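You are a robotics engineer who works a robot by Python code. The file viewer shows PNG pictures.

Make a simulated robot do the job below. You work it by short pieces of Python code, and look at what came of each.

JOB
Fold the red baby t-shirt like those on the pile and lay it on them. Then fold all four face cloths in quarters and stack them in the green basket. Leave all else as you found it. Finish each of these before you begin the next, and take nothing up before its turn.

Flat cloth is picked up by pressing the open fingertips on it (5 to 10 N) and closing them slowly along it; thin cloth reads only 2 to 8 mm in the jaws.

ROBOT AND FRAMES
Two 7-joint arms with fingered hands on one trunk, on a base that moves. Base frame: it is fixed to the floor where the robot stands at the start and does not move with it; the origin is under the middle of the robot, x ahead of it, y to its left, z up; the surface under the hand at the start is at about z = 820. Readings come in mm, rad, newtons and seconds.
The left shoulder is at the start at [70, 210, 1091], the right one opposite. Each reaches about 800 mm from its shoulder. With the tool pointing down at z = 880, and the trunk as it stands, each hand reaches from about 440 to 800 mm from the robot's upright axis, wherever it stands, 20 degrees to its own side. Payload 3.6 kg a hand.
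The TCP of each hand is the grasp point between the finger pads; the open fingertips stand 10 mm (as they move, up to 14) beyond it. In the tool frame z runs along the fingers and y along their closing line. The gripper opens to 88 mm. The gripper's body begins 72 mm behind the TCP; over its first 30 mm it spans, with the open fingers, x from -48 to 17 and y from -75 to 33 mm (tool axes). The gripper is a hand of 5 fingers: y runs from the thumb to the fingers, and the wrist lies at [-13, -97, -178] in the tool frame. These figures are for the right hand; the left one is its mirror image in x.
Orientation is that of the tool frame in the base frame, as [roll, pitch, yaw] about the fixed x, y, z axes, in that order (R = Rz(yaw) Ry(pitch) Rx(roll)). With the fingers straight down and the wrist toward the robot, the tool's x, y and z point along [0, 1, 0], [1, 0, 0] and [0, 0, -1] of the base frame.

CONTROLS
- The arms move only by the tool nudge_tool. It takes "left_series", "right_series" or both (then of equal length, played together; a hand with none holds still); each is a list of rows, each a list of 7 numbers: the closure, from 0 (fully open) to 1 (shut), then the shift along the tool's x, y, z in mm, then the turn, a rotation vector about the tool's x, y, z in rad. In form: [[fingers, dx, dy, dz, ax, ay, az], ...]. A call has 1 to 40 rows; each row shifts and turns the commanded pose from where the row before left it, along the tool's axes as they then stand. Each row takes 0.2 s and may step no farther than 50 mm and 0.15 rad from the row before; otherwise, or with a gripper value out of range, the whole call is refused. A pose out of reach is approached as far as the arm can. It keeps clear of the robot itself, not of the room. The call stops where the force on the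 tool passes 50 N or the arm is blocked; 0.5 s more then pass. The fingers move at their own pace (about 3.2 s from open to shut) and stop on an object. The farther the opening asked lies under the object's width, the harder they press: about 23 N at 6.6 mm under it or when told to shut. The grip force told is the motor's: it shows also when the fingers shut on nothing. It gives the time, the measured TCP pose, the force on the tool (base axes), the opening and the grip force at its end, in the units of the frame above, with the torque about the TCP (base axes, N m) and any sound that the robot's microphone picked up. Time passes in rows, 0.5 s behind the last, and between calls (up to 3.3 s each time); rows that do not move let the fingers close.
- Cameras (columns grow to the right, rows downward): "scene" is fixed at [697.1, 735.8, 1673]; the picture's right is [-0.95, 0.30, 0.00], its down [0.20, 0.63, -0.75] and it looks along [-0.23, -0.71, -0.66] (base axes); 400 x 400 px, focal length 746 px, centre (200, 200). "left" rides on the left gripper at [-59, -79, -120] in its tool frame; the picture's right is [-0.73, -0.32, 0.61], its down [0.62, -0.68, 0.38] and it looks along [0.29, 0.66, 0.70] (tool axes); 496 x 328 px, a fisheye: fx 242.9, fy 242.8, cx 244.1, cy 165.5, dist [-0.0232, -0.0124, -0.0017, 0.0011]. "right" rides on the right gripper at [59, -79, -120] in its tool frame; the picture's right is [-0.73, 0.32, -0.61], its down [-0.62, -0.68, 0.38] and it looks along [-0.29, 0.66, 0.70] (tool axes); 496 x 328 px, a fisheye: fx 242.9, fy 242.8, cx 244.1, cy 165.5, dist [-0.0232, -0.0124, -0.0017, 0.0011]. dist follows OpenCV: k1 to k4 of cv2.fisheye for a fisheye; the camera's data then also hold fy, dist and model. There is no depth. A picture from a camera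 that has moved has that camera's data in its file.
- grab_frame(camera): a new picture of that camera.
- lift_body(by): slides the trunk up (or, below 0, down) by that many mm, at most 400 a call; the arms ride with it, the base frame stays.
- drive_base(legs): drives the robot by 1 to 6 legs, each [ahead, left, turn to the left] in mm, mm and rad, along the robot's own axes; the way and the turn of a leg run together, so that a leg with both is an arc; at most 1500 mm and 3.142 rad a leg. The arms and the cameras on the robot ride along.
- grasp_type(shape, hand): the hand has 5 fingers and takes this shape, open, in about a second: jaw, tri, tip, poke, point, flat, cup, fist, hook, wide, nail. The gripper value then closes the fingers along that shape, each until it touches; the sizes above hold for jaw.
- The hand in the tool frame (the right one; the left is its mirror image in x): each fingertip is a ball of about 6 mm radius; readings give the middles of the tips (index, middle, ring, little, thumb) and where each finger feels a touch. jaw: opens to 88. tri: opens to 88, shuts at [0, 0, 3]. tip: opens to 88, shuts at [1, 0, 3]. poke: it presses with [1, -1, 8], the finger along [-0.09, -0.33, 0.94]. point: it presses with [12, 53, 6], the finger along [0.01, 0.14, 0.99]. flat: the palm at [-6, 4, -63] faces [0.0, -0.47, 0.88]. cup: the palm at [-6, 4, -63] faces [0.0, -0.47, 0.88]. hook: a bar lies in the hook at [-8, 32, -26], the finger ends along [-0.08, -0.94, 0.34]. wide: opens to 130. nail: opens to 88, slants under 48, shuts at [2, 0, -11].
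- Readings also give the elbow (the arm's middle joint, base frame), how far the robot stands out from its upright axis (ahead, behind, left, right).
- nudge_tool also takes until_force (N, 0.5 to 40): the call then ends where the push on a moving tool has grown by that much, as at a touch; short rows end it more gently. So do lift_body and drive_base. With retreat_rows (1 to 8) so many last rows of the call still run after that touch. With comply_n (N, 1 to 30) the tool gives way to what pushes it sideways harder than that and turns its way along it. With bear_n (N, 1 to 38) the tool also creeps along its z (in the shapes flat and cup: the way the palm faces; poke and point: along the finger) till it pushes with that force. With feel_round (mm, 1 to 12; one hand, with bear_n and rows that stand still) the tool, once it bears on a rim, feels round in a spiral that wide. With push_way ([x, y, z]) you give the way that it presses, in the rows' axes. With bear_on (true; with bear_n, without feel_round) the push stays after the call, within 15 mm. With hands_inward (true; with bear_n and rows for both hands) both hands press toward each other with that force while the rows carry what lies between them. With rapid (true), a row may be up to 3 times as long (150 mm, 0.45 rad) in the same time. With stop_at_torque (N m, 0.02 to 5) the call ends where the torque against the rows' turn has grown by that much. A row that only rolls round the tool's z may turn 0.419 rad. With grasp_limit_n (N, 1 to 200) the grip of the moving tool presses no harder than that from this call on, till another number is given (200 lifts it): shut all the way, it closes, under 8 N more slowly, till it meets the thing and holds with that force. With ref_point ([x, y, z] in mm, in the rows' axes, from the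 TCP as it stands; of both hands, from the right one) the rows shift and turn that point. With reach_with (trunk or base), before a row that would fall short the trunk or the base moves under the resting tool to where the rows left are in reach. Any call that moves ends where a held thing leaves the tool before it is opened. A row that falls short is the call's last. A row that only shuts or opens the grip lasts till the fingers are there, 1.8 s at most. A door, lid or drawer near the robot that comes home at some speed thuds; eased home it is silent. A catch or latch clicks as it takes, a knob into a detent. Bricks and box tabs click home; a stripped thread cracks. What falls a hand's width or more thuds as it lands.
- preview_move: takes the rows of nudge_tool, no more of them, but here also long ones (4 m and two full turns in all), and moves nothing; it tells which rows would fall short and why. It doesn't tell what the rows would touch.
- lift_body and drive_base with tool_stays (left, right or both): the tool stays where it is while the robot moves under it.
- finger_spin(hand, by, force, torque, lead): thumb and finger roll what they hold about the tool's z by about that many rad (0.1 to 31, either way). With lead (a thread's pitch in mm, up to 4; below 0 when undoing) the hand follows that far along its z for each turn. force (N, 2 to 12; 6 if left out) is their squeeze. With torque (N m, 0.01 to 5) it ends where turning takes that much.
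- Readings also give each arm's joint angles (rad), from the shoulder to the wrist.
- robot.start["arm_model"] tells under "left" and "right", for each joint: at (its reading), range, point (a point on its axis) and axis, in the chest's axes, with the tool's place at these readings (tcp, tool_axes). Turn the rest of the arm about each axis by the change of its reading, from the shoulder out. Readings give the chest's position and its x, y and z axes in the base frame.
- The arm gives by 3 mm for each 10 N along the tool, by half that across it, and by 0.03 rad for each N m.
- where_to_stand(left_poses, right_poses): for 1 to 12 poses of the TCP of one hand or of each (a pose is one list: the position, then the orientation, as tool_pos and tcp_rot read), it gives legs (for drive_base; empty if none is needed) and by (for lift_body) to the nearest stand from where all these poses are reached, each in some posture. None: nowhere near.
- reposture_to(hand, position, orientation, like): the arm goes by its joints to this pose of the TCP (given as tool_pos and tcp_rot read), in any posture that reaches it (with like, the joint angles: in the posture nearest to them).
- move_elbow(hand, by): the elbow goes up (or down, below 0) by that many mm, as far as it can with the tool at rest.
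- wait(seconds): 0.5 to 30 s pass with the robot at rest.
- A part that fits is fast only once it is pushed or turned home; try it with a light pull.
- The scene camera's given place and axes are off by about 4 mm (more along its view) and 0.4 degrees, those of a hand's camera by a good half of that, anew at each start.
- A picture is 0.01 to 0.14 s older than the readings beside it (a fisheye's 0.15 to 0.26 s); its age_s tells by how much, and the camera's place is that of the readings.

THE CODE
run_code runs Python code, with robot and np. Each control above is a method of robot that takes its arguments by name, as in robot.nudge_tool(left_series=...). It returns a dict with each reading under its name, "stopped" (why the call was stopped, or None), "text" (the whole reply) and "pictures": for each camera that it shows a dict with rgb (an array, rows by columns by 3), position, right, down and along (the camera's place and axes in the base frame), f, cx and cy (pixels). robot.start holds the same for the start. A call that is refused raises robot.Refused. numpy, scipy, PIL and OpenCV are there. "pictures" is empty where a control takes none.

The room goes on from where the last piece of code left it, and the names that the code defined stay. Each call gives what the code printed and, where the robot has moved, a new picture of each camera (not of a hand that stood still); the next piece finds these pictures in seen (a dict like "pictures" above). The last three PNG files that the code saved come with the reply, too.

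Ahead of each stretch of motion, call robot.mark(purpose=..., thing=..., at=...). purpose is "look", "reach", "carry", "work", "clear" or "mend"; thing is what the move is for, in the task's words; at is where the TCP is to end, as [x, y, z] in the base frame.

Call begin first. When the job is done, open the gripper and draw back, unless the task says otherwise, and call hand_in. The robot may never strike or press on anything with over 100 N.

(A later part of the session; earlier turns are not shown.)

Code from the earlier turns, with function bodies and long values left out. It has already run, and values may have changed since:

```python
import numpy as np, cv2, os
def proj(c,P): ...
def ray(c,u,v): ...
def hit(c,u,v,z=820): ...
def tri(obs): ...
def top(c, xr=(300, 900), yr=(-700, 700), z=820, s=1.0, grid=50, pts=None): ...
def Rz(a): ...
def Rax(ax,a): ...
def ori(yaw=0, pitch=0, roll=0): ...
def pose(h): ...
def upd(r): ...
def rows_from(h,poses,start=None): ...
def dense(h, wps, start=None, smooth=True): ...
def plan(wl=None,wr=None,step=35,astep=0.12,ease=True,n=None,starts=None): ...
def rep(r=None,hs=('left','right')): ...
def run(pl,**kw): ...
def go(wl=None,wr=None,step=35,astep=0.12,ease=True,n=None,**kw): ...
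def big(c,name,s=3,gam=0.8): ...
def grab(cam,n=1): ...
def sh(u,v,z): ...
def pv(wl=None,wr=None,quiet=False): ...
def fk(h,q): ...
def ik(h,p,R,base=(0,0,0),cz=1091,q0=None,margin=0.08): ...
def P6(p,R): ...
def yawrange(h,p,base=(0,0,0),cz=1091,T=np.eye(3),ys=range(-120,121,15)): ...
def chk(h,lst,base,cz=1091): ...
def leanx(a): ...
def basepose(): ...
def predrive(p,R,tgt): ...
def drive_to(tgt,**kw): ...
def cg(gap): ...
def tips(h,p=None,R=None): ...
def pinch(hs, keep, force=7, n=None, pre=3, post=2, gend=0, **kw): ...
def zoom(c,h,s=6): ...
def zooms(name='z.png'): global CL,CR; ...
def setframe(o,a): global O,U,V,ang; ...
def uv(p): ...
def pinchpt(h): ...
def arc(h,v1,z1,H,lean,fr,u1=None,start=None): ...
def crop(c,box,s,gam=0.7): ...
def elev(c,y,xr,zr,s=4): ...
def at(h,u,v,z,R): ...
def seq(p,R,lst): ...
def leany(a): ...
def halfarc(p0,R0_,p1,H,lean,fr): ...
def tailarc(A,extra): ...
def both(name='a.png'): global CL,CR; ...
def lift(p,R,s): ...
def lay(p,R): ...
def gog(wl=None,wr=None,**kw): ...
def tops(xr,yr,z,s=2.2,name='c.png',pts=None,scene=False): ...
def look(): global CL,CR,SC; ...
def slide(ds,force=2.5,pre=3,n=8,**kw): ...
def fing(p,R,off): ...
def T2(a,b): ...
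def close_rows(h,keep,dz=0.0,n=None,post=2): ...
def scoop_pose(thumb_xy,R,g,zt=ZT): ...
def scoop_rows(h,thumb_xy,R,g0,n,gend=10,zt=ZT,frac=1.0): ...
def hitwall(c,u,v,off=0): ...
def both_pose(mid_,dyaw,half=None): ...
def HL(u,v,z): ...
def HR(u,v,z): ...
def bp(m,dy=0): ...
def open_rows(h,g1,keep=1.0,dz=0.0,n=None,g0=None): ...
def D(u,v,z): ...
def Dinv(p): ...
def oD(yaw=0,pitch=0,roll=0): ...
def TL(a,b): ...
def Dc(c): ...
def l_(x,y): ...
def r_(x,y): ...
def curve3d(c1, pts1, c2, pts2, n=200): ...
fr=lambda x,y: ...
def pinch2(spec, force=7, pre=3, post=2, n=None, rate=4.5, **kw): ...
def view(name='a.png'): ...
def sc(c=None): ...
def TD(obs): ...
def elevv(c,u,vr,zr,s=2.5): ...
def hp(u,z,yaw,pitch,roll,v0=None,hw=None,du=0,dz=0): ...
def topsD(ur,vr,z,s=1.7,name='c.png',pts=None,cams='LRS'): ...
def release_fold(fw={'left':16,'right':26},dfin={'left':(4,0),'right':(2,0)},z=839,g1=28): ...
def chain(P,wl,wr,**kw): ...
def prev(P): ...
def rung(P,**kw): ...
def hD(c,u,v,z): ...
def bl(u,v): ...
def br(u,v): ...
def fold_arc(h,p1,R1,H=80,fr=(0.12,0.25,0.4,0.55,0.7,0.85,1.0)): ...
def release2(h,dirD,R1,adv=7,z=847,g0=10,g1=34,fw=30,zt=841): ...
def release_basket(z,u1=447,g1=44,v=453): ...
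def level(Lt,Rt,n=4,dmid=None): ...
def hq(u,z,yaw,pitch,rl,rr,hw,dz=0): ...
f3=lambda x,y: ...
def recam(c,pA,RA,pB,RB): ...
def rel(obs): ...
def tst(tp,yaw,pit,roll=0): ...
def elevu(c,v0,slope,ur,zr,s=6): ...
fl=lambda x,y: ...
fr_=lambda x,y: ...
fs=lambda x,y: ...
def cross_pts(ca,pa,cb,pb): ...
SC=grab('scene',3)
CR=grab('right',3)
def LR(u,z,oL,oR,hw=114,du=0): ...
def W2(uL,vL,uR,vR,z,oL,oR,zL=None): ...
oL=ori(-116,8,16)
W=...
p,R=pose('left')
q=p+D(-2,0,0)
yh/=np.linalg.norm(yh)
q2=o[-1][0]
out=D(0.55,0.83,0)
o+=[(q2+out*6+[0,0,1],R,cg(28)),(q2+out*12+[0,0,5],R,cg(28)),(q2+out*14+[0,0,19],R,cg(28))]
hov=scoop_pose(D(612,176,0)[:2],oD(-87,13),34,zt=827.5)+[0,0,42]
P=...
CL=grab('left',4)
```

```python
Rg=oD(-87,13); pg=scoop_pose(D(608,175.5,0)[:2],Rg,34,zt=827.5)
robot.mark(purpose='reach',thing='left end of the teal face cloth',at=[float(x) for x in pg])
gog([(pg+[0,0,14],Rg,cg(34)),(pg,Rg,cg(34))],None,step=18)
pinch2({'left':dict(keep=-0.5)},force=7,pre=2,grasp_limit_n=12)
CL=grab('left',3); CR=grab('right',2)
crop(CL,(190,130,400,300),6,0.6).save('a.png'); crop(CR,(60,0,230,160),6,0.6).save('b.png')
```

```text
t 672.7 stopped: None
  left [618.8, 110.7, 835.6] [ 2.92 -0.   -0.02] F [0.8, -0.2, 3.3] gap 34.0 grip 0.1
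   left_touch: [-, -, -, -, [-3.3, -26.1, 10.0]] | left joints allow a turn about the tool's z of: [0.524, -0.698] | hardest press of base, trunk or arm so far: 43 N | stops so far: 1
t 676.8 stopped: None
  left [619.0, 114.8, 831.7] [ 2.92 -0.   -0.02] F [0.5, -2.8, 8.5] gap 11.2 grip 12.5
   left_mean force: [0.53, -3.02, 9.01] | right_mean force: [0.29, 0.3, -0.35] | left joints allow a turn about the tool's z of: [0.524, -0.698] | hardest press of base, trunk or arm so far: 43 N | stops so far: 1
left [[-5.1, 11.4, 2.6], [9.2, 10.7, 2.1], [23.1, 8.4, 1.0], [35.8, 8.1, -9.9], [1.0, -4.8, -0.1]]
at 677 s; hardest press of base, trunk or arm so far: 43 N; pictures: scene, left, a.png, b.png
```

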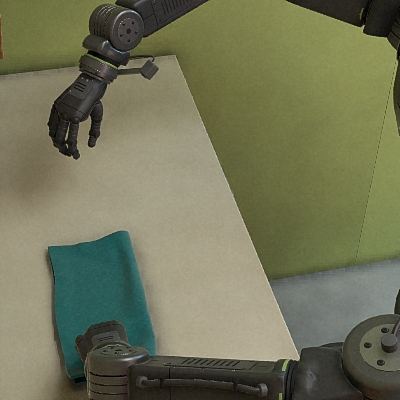

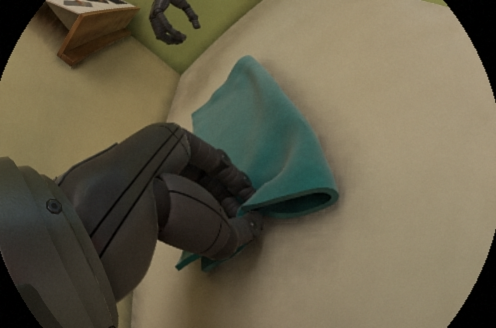

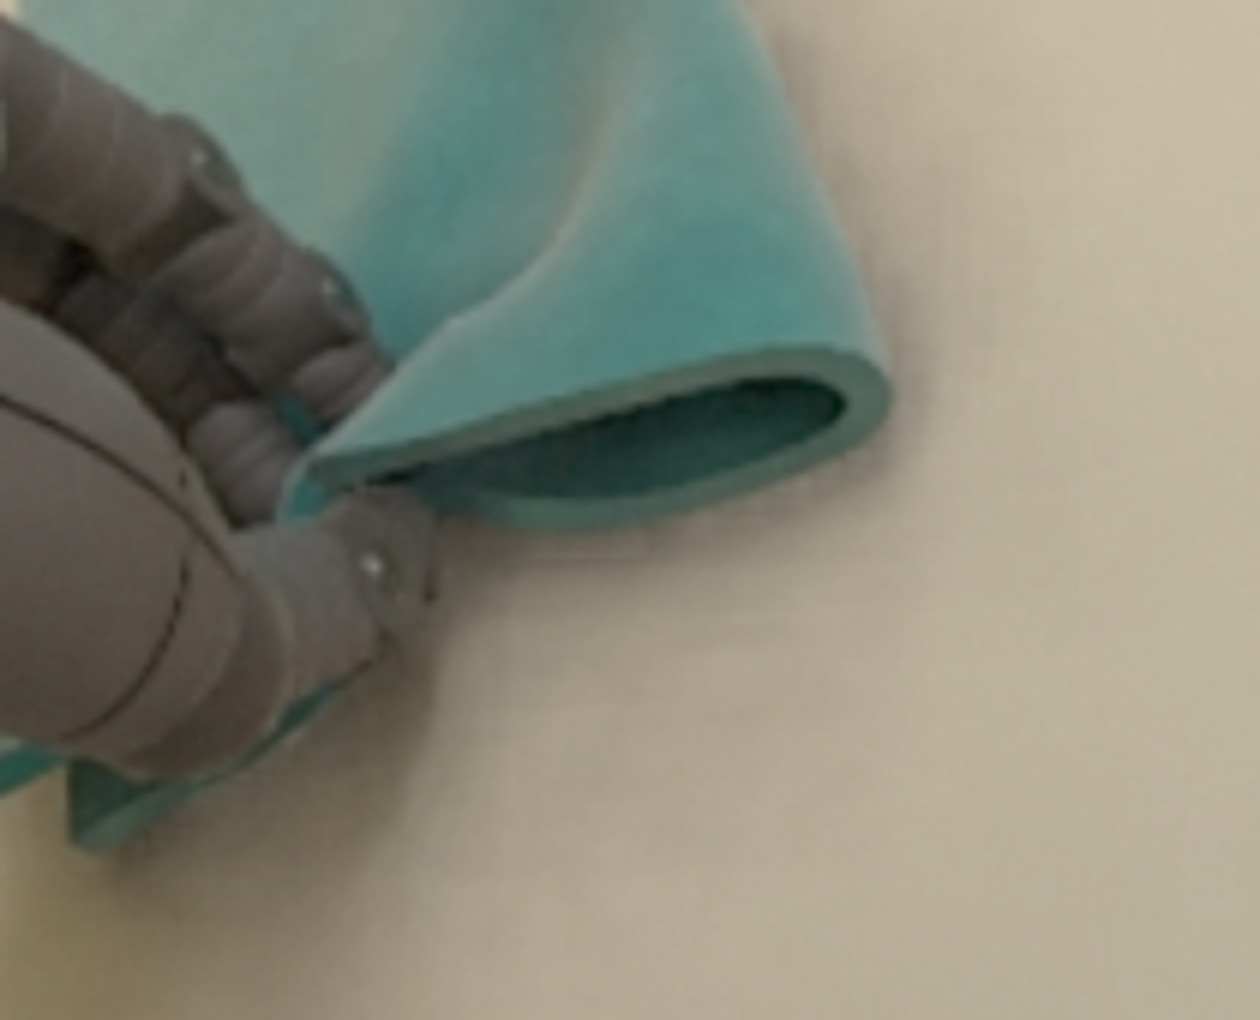

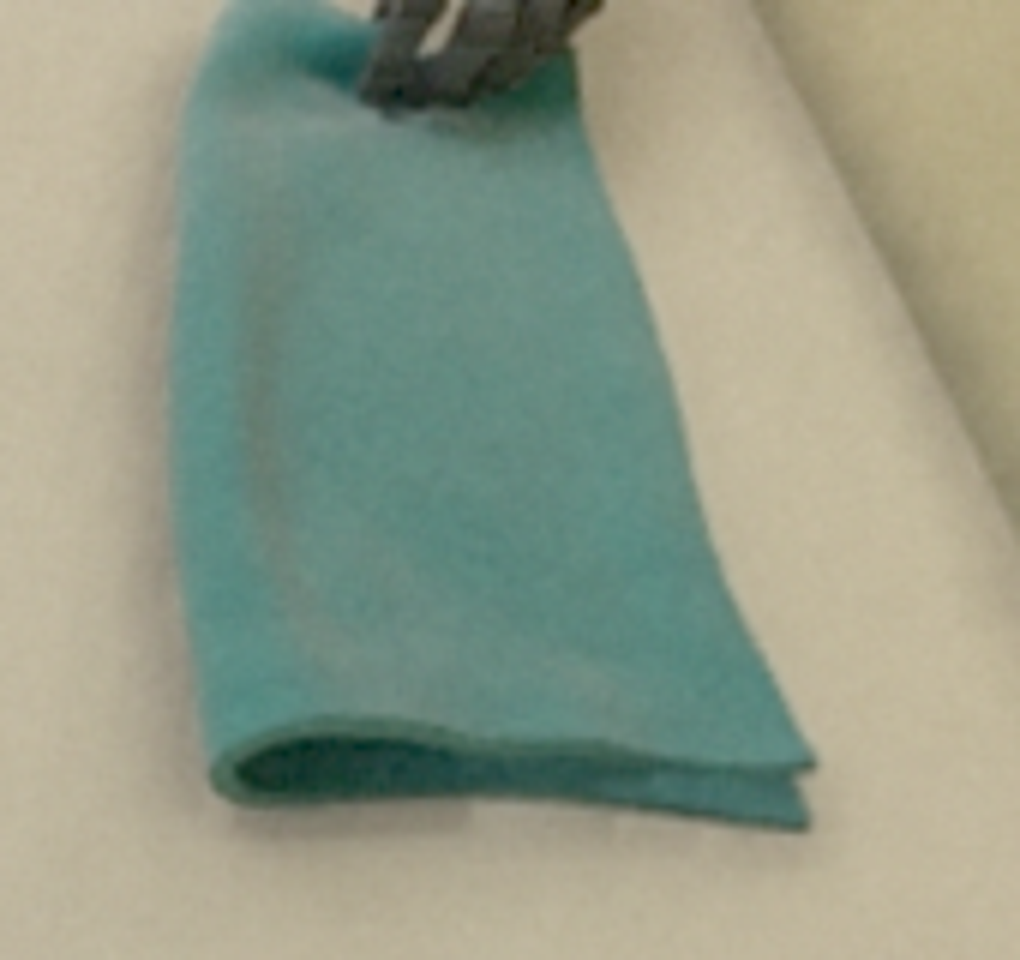

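```python
ARC=fold_arc('left',D(608,-96+30,860),oD(-86,-8),H=76)
print([Dinv(a[0]).round(0) for a in ARC])
print(pv(ARC,None,quiet=True))
robot.mark(purpose='work',thing='second fold of the teal face cloth',at=[float(x) for x in ARC[-1][0]])
gog(ARC[:1],None,step=14)
CL=grab('left',3); CR=grab('right',2)
crop(CL,(190,130,400,300),6,0.6).save('a.png'); crop(CR,(60,0,230,160),6,0.6).save('b.png')
```

```text
[array([609., 144., 861.]), array([609., 118., 890.]), array([609.,  77., 914.]), array([609.,  30., 923.]), array([608., -14., 915.]), array([608., -47., 892.]), array([608., -66., 860.])]
every row is in reach
t 678.3 stopped: None
  left [618.4, 103.4, 858.0] [ 2.96 -0.   -0.02] F [0.1, 0.0, 0.8] gap 6.3 grip 12.1
   left joints allow a turn about the tool's z of: [0.524, -0.698] | hardest press of base, trunk or arm so far: 43 N | stops so far: 1
at 678 s; hardest press of base, trunk or arm so far: 43 N; pictures: scene, left, a.png, b.png
```

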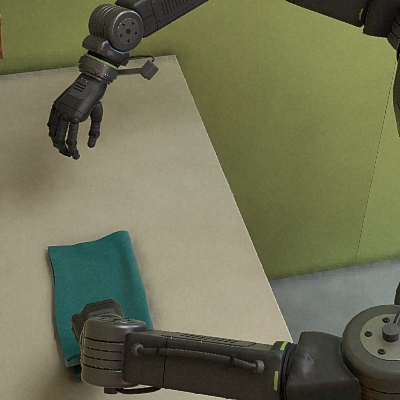

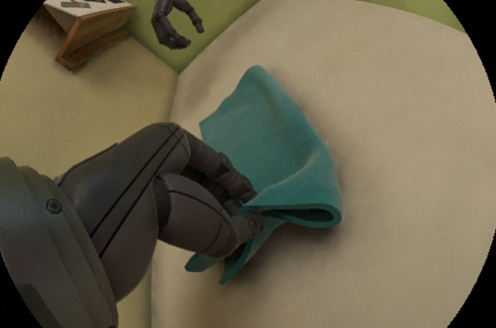

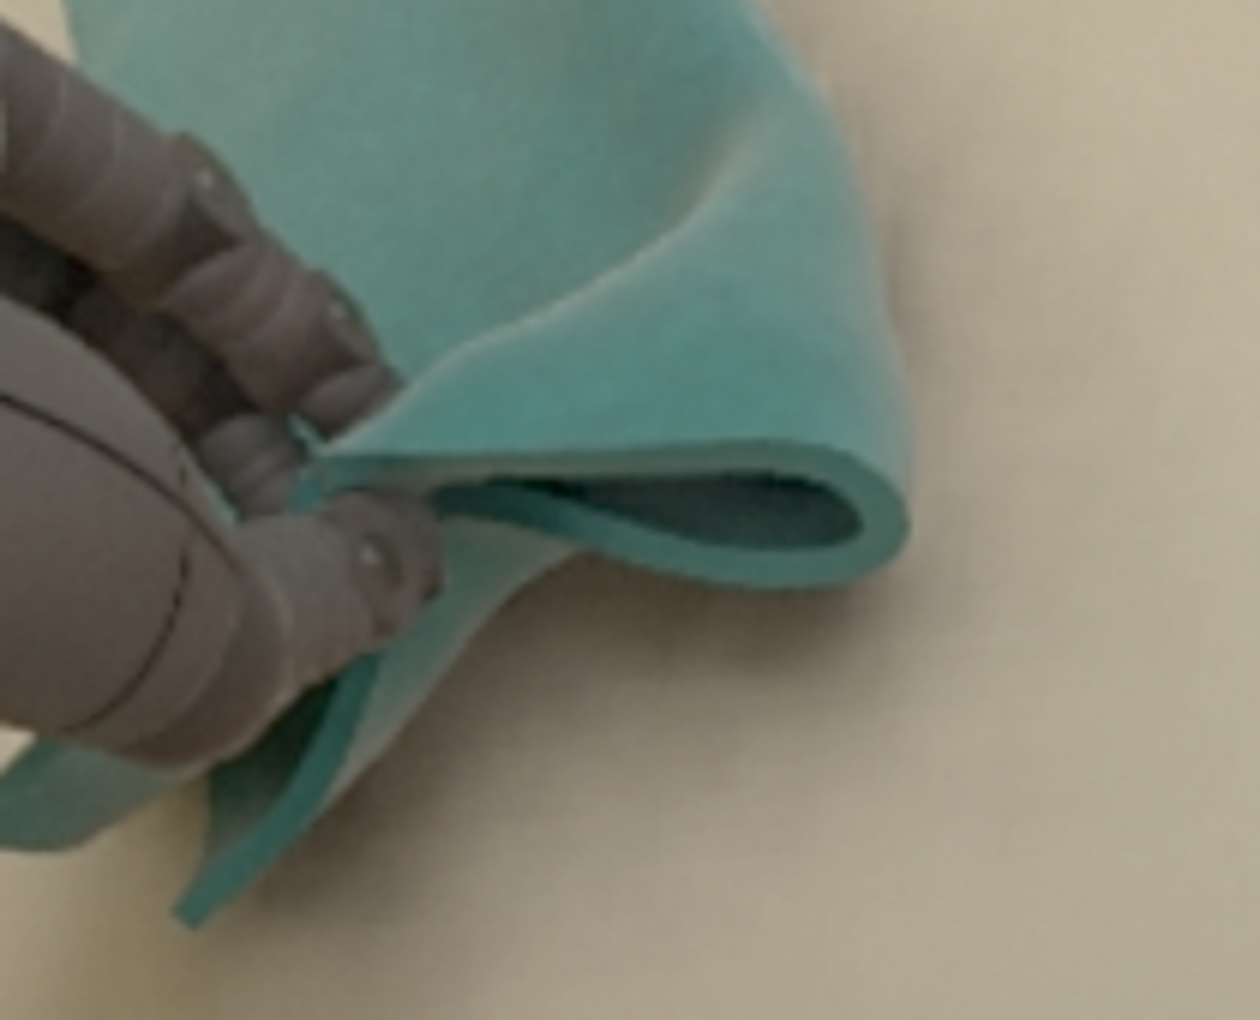

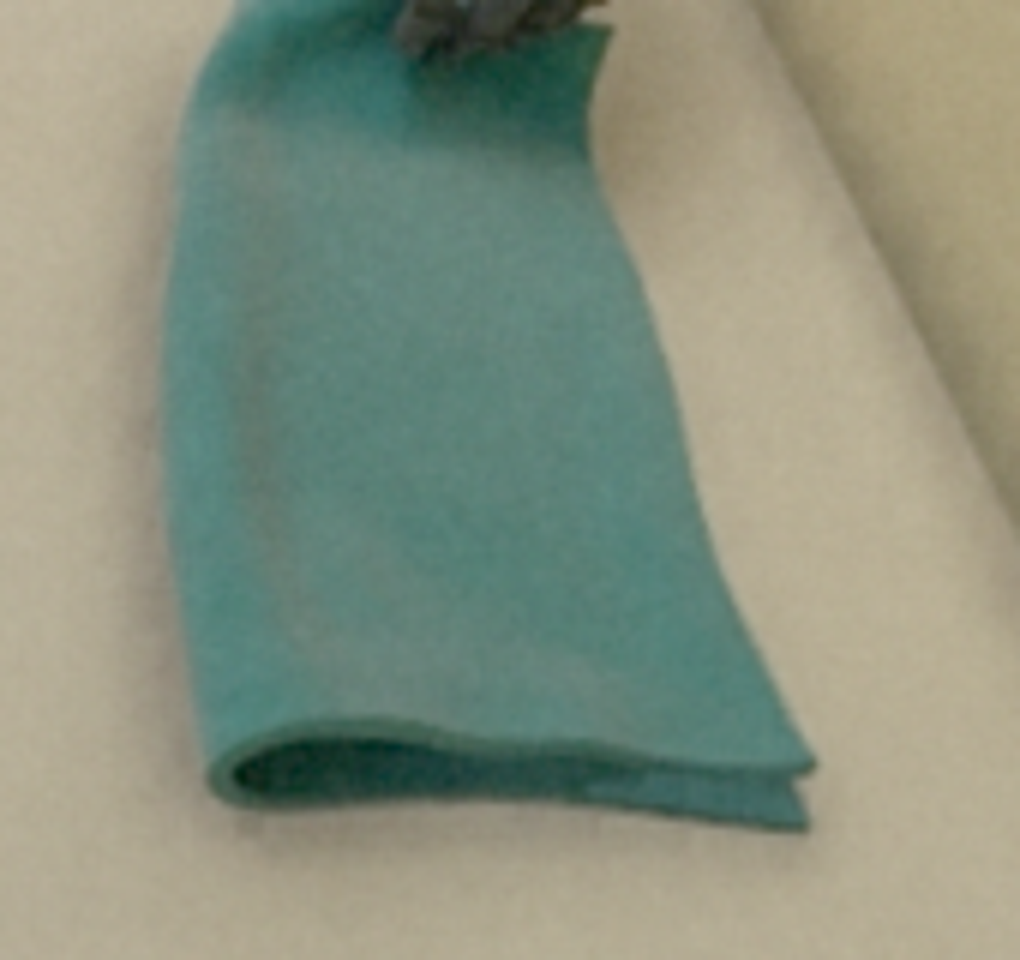

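```python
print(hD(CR,60+470/6,800/6,821), hD(CR,60+470/6,748/6,829))
A2=[(a[0]+D(0,3*i/5,0),a[1],None) for i,a in enumerate(ARC[1:])]
gog(A2,None,step=20)
look()
big(CL,'a.png',3); crop(CR,(40,0,260,170),6,0.6).save('b.png')
topsD((520,720),(-140,90),830,s=2.4,name='c.png')
```

```text
[603.1 -89.2 821. ] [601.6 -82.9 829. ]
t 682.5 stopped: None
  left [602.8, -105.1, 860.3] [-3.  0.  0.] F [-0.2, 0.4, 1.1] gap 5.8 grip 12.1
   left joints allow a turn about the tool's z of: [0.524, -2.269] | hardest press of base, trunk or arm so far: 43 N | stops so far: 1
at 683 s; hardest press of base, trunk or arm so far: 43 N; pictures: scene, left, a.png, b.png, c.png
```

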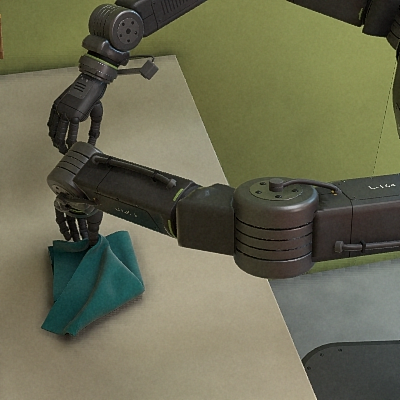

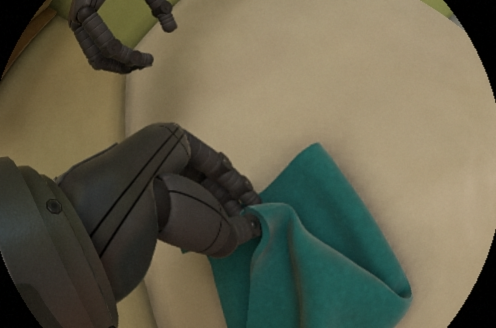

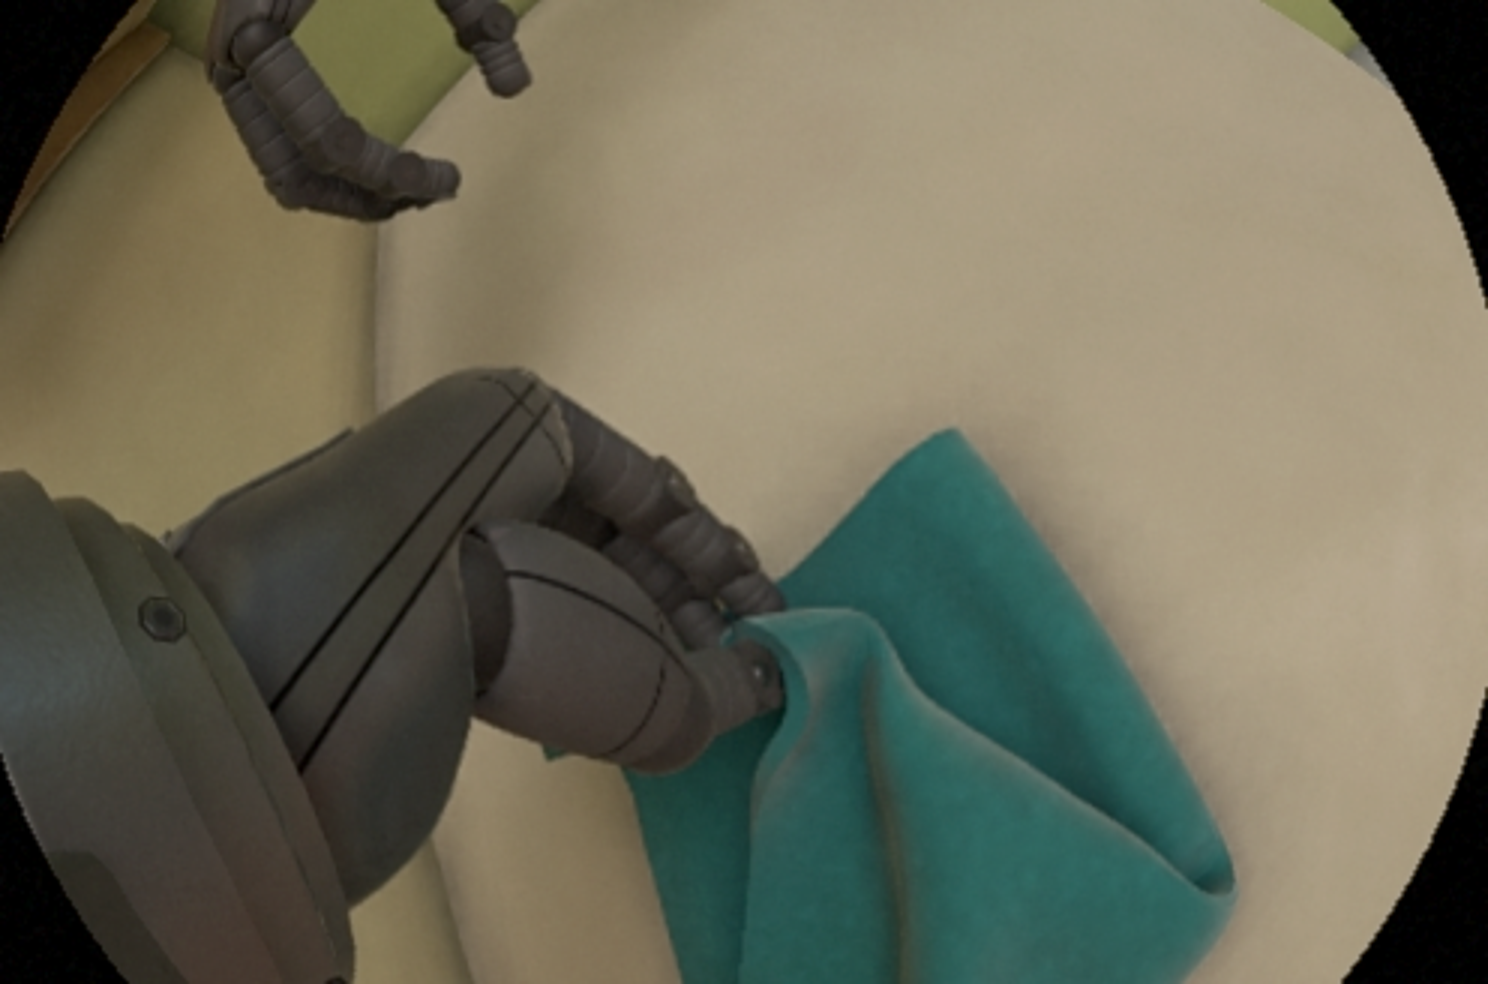

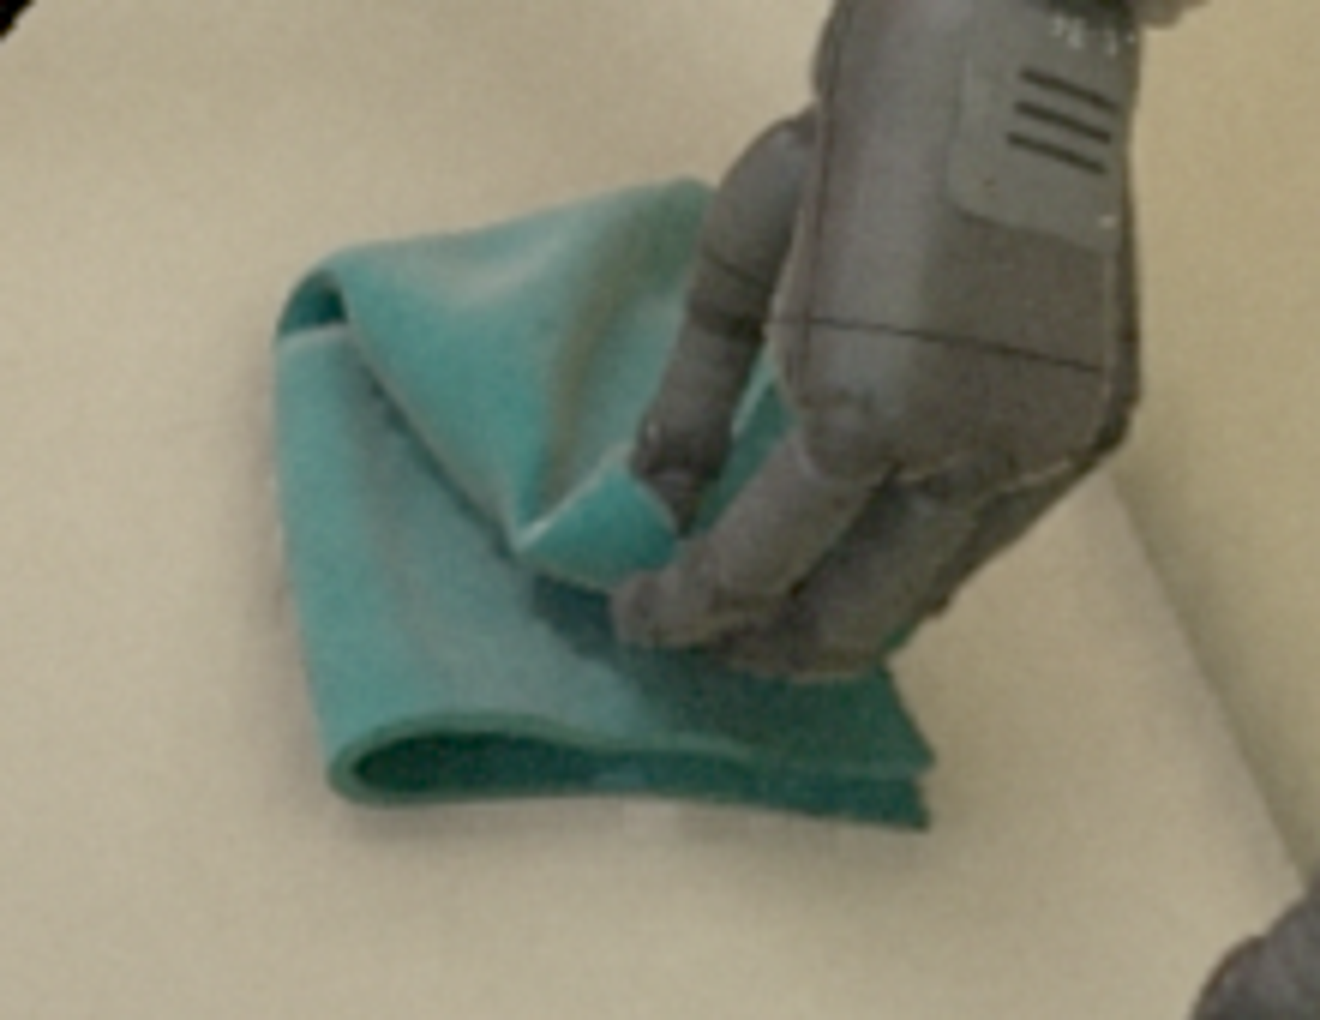

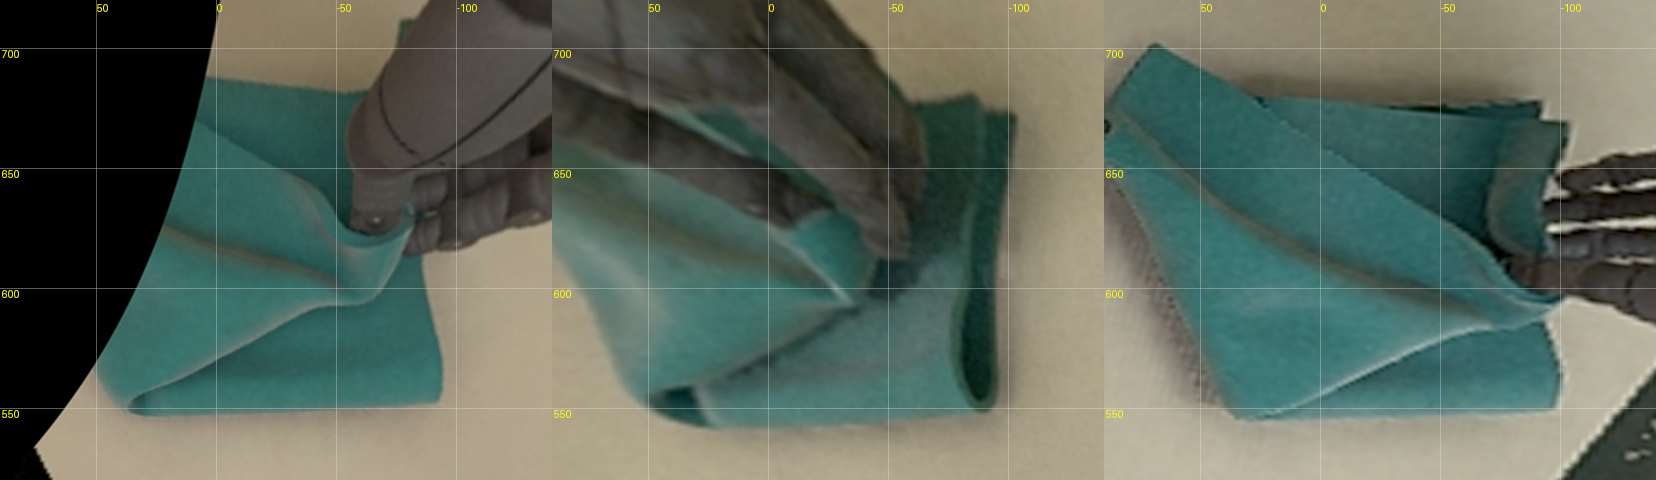

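```python
B=[(a[0],a[1],None) for a in ARC[:-1][::-1]]
B[-1]=(D(608,148,858),B[-1][1],None)
robot.mark(purpose='mend',thing='teal face cloth: undo the slipped second fold',at=[float(x) for x in B[-1][0]])
gog(B,None,step=24)
look()
big(CL,'a.png',3); crop(CR,(40,0,260,170),6,0.6).save('b.png')
topsD((500,730),(-150,220),826,s=1.7,name='c.png')
```

```text
t 686.2 stopped: None
  left [616.5, 105.2, 858.2] [ 2.96 -0.   -0.02] F [0.1, -0.5, 1.3] gap 4.8 grip 11.6
   left joints allow a turn about the tool's z of: [0.524, -0.698] | hardest press of base, trunk or arm so far: 43 N | stops so far: 1
at 686 s; hardest press of base, trunk or arm so far: 43 N; pictures: scene, left, a.png, b.png, c.png
```

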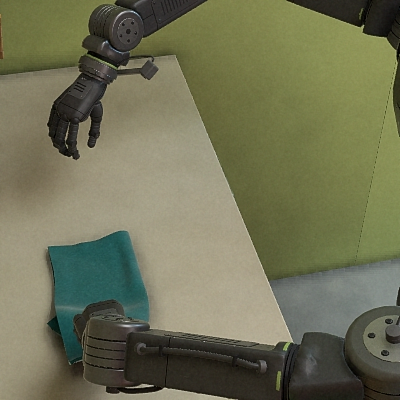

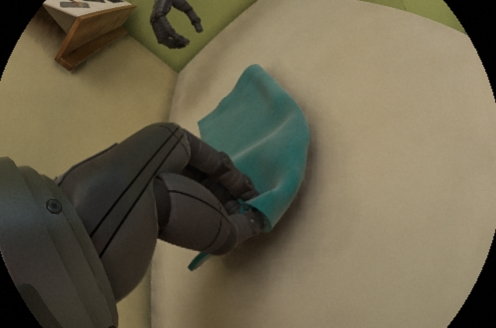

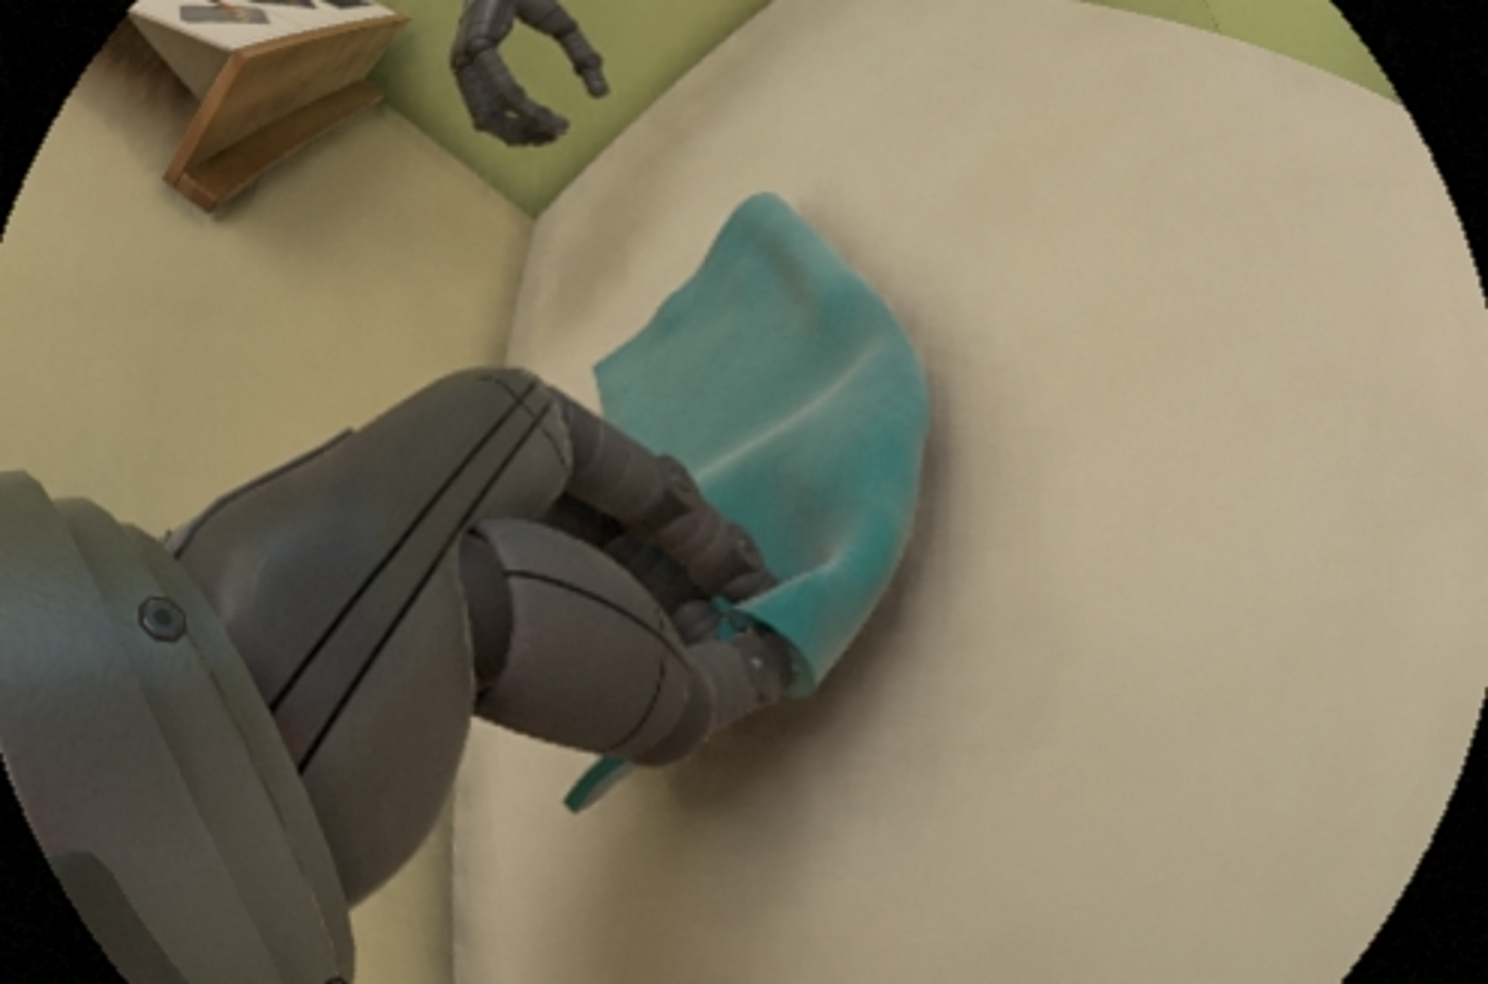

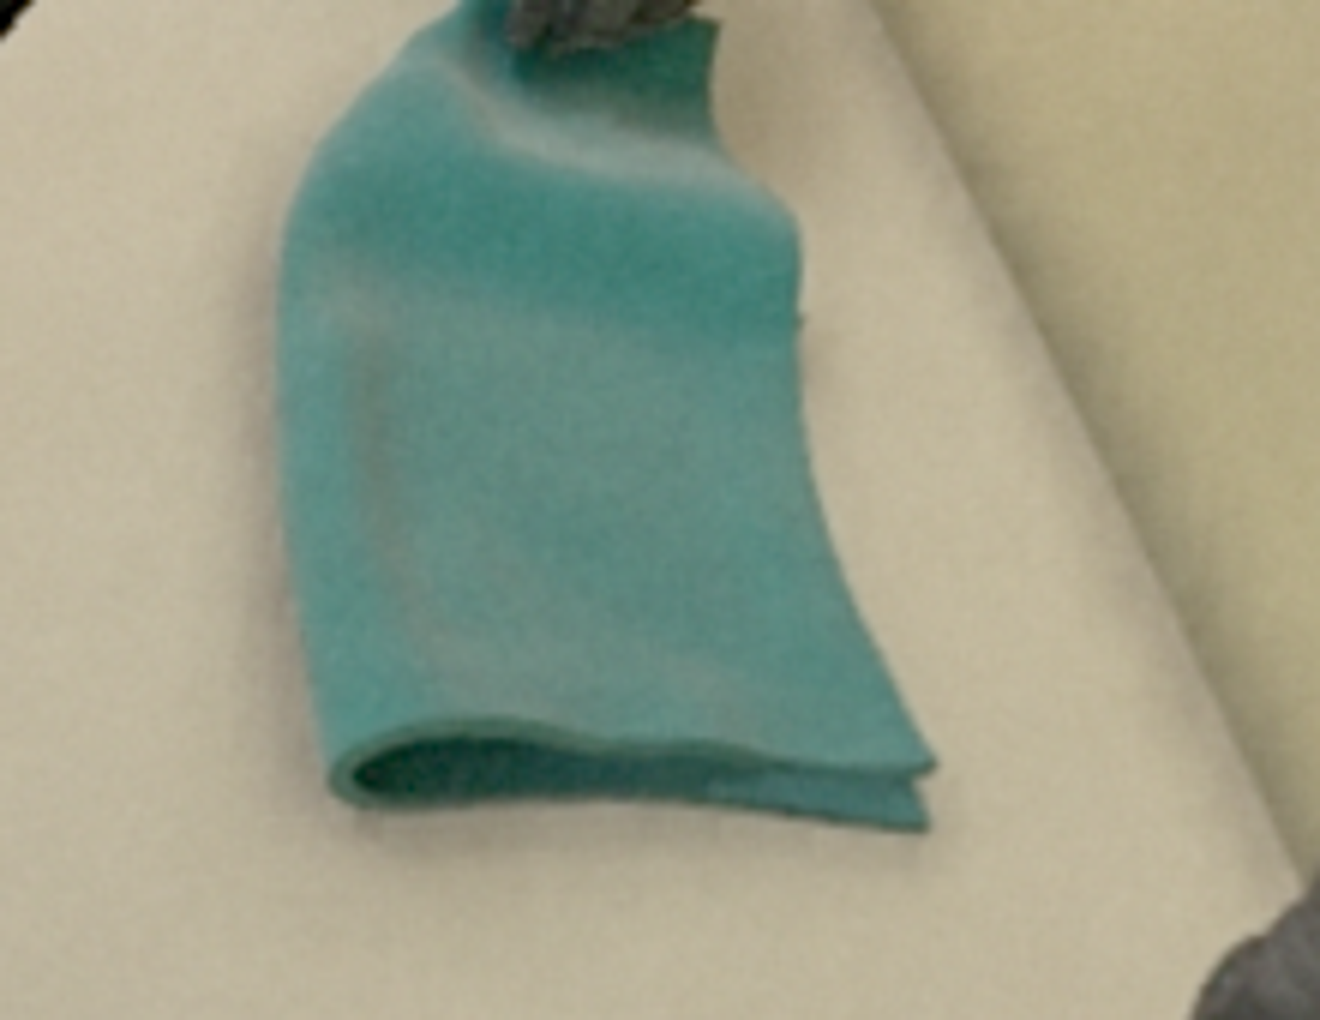

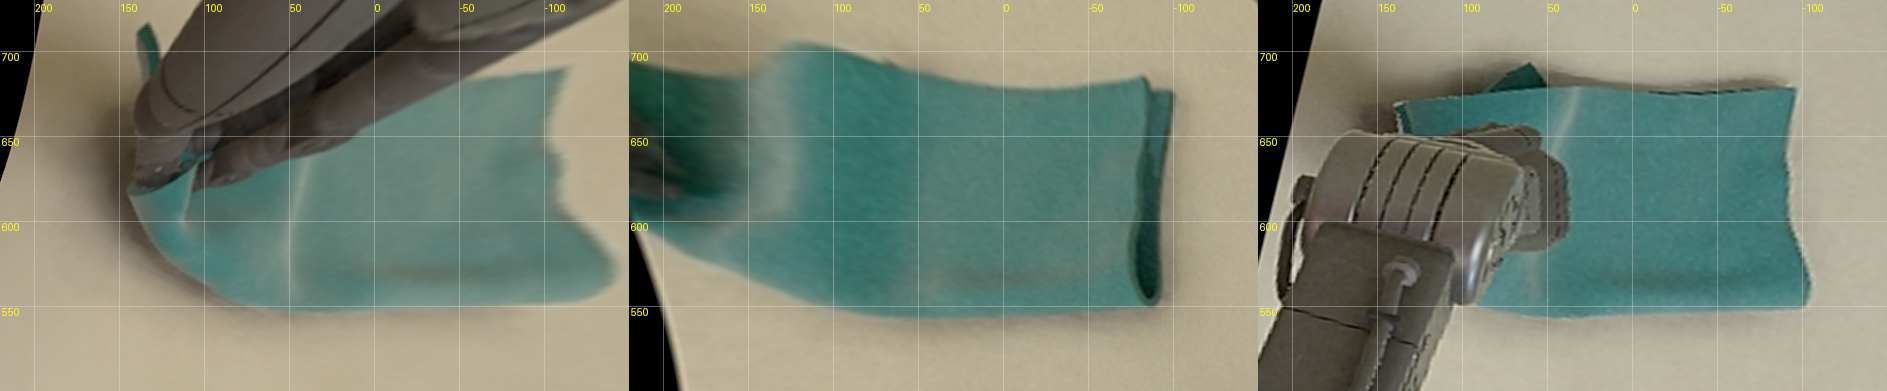

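```python
W=[(D(594,143,880),oD(-87,10,22),None),(D(572,141,897),oD(-87,10,45),None)]
print(pv(W,None,quiet=True))
robot.mark(purpose='mend',thing='teal face cloth: free the tucked corner',at=[float(x) for x in W[-1][0]])
gog(W,None,step=14,astep=0.1)
look()
big(CL,'a.png',3); crop(CR,(40,0,260,170),6,0.6).save('b.png'); crop(SC,(0,200,200,400),5,0.7).save('c.png')
```

```text
every row is in reach
t 688.7 stopped: None
  left [580.4, 100.8, 896.5] [ 2.89 -0.77  0.16] F [-1.1, 1.4, 1.1] gap 4.6 grip 12.3
   left joints allow a turn about the tool's z of: [0.0, 0.0] | hardest press of base, trunk or arm so far: 43 N | stops so far: 1
at 689 s; hardest press of base, trunk or arm so far: 43 N; pictures: scene, left, a.png, b.png, c.png
```

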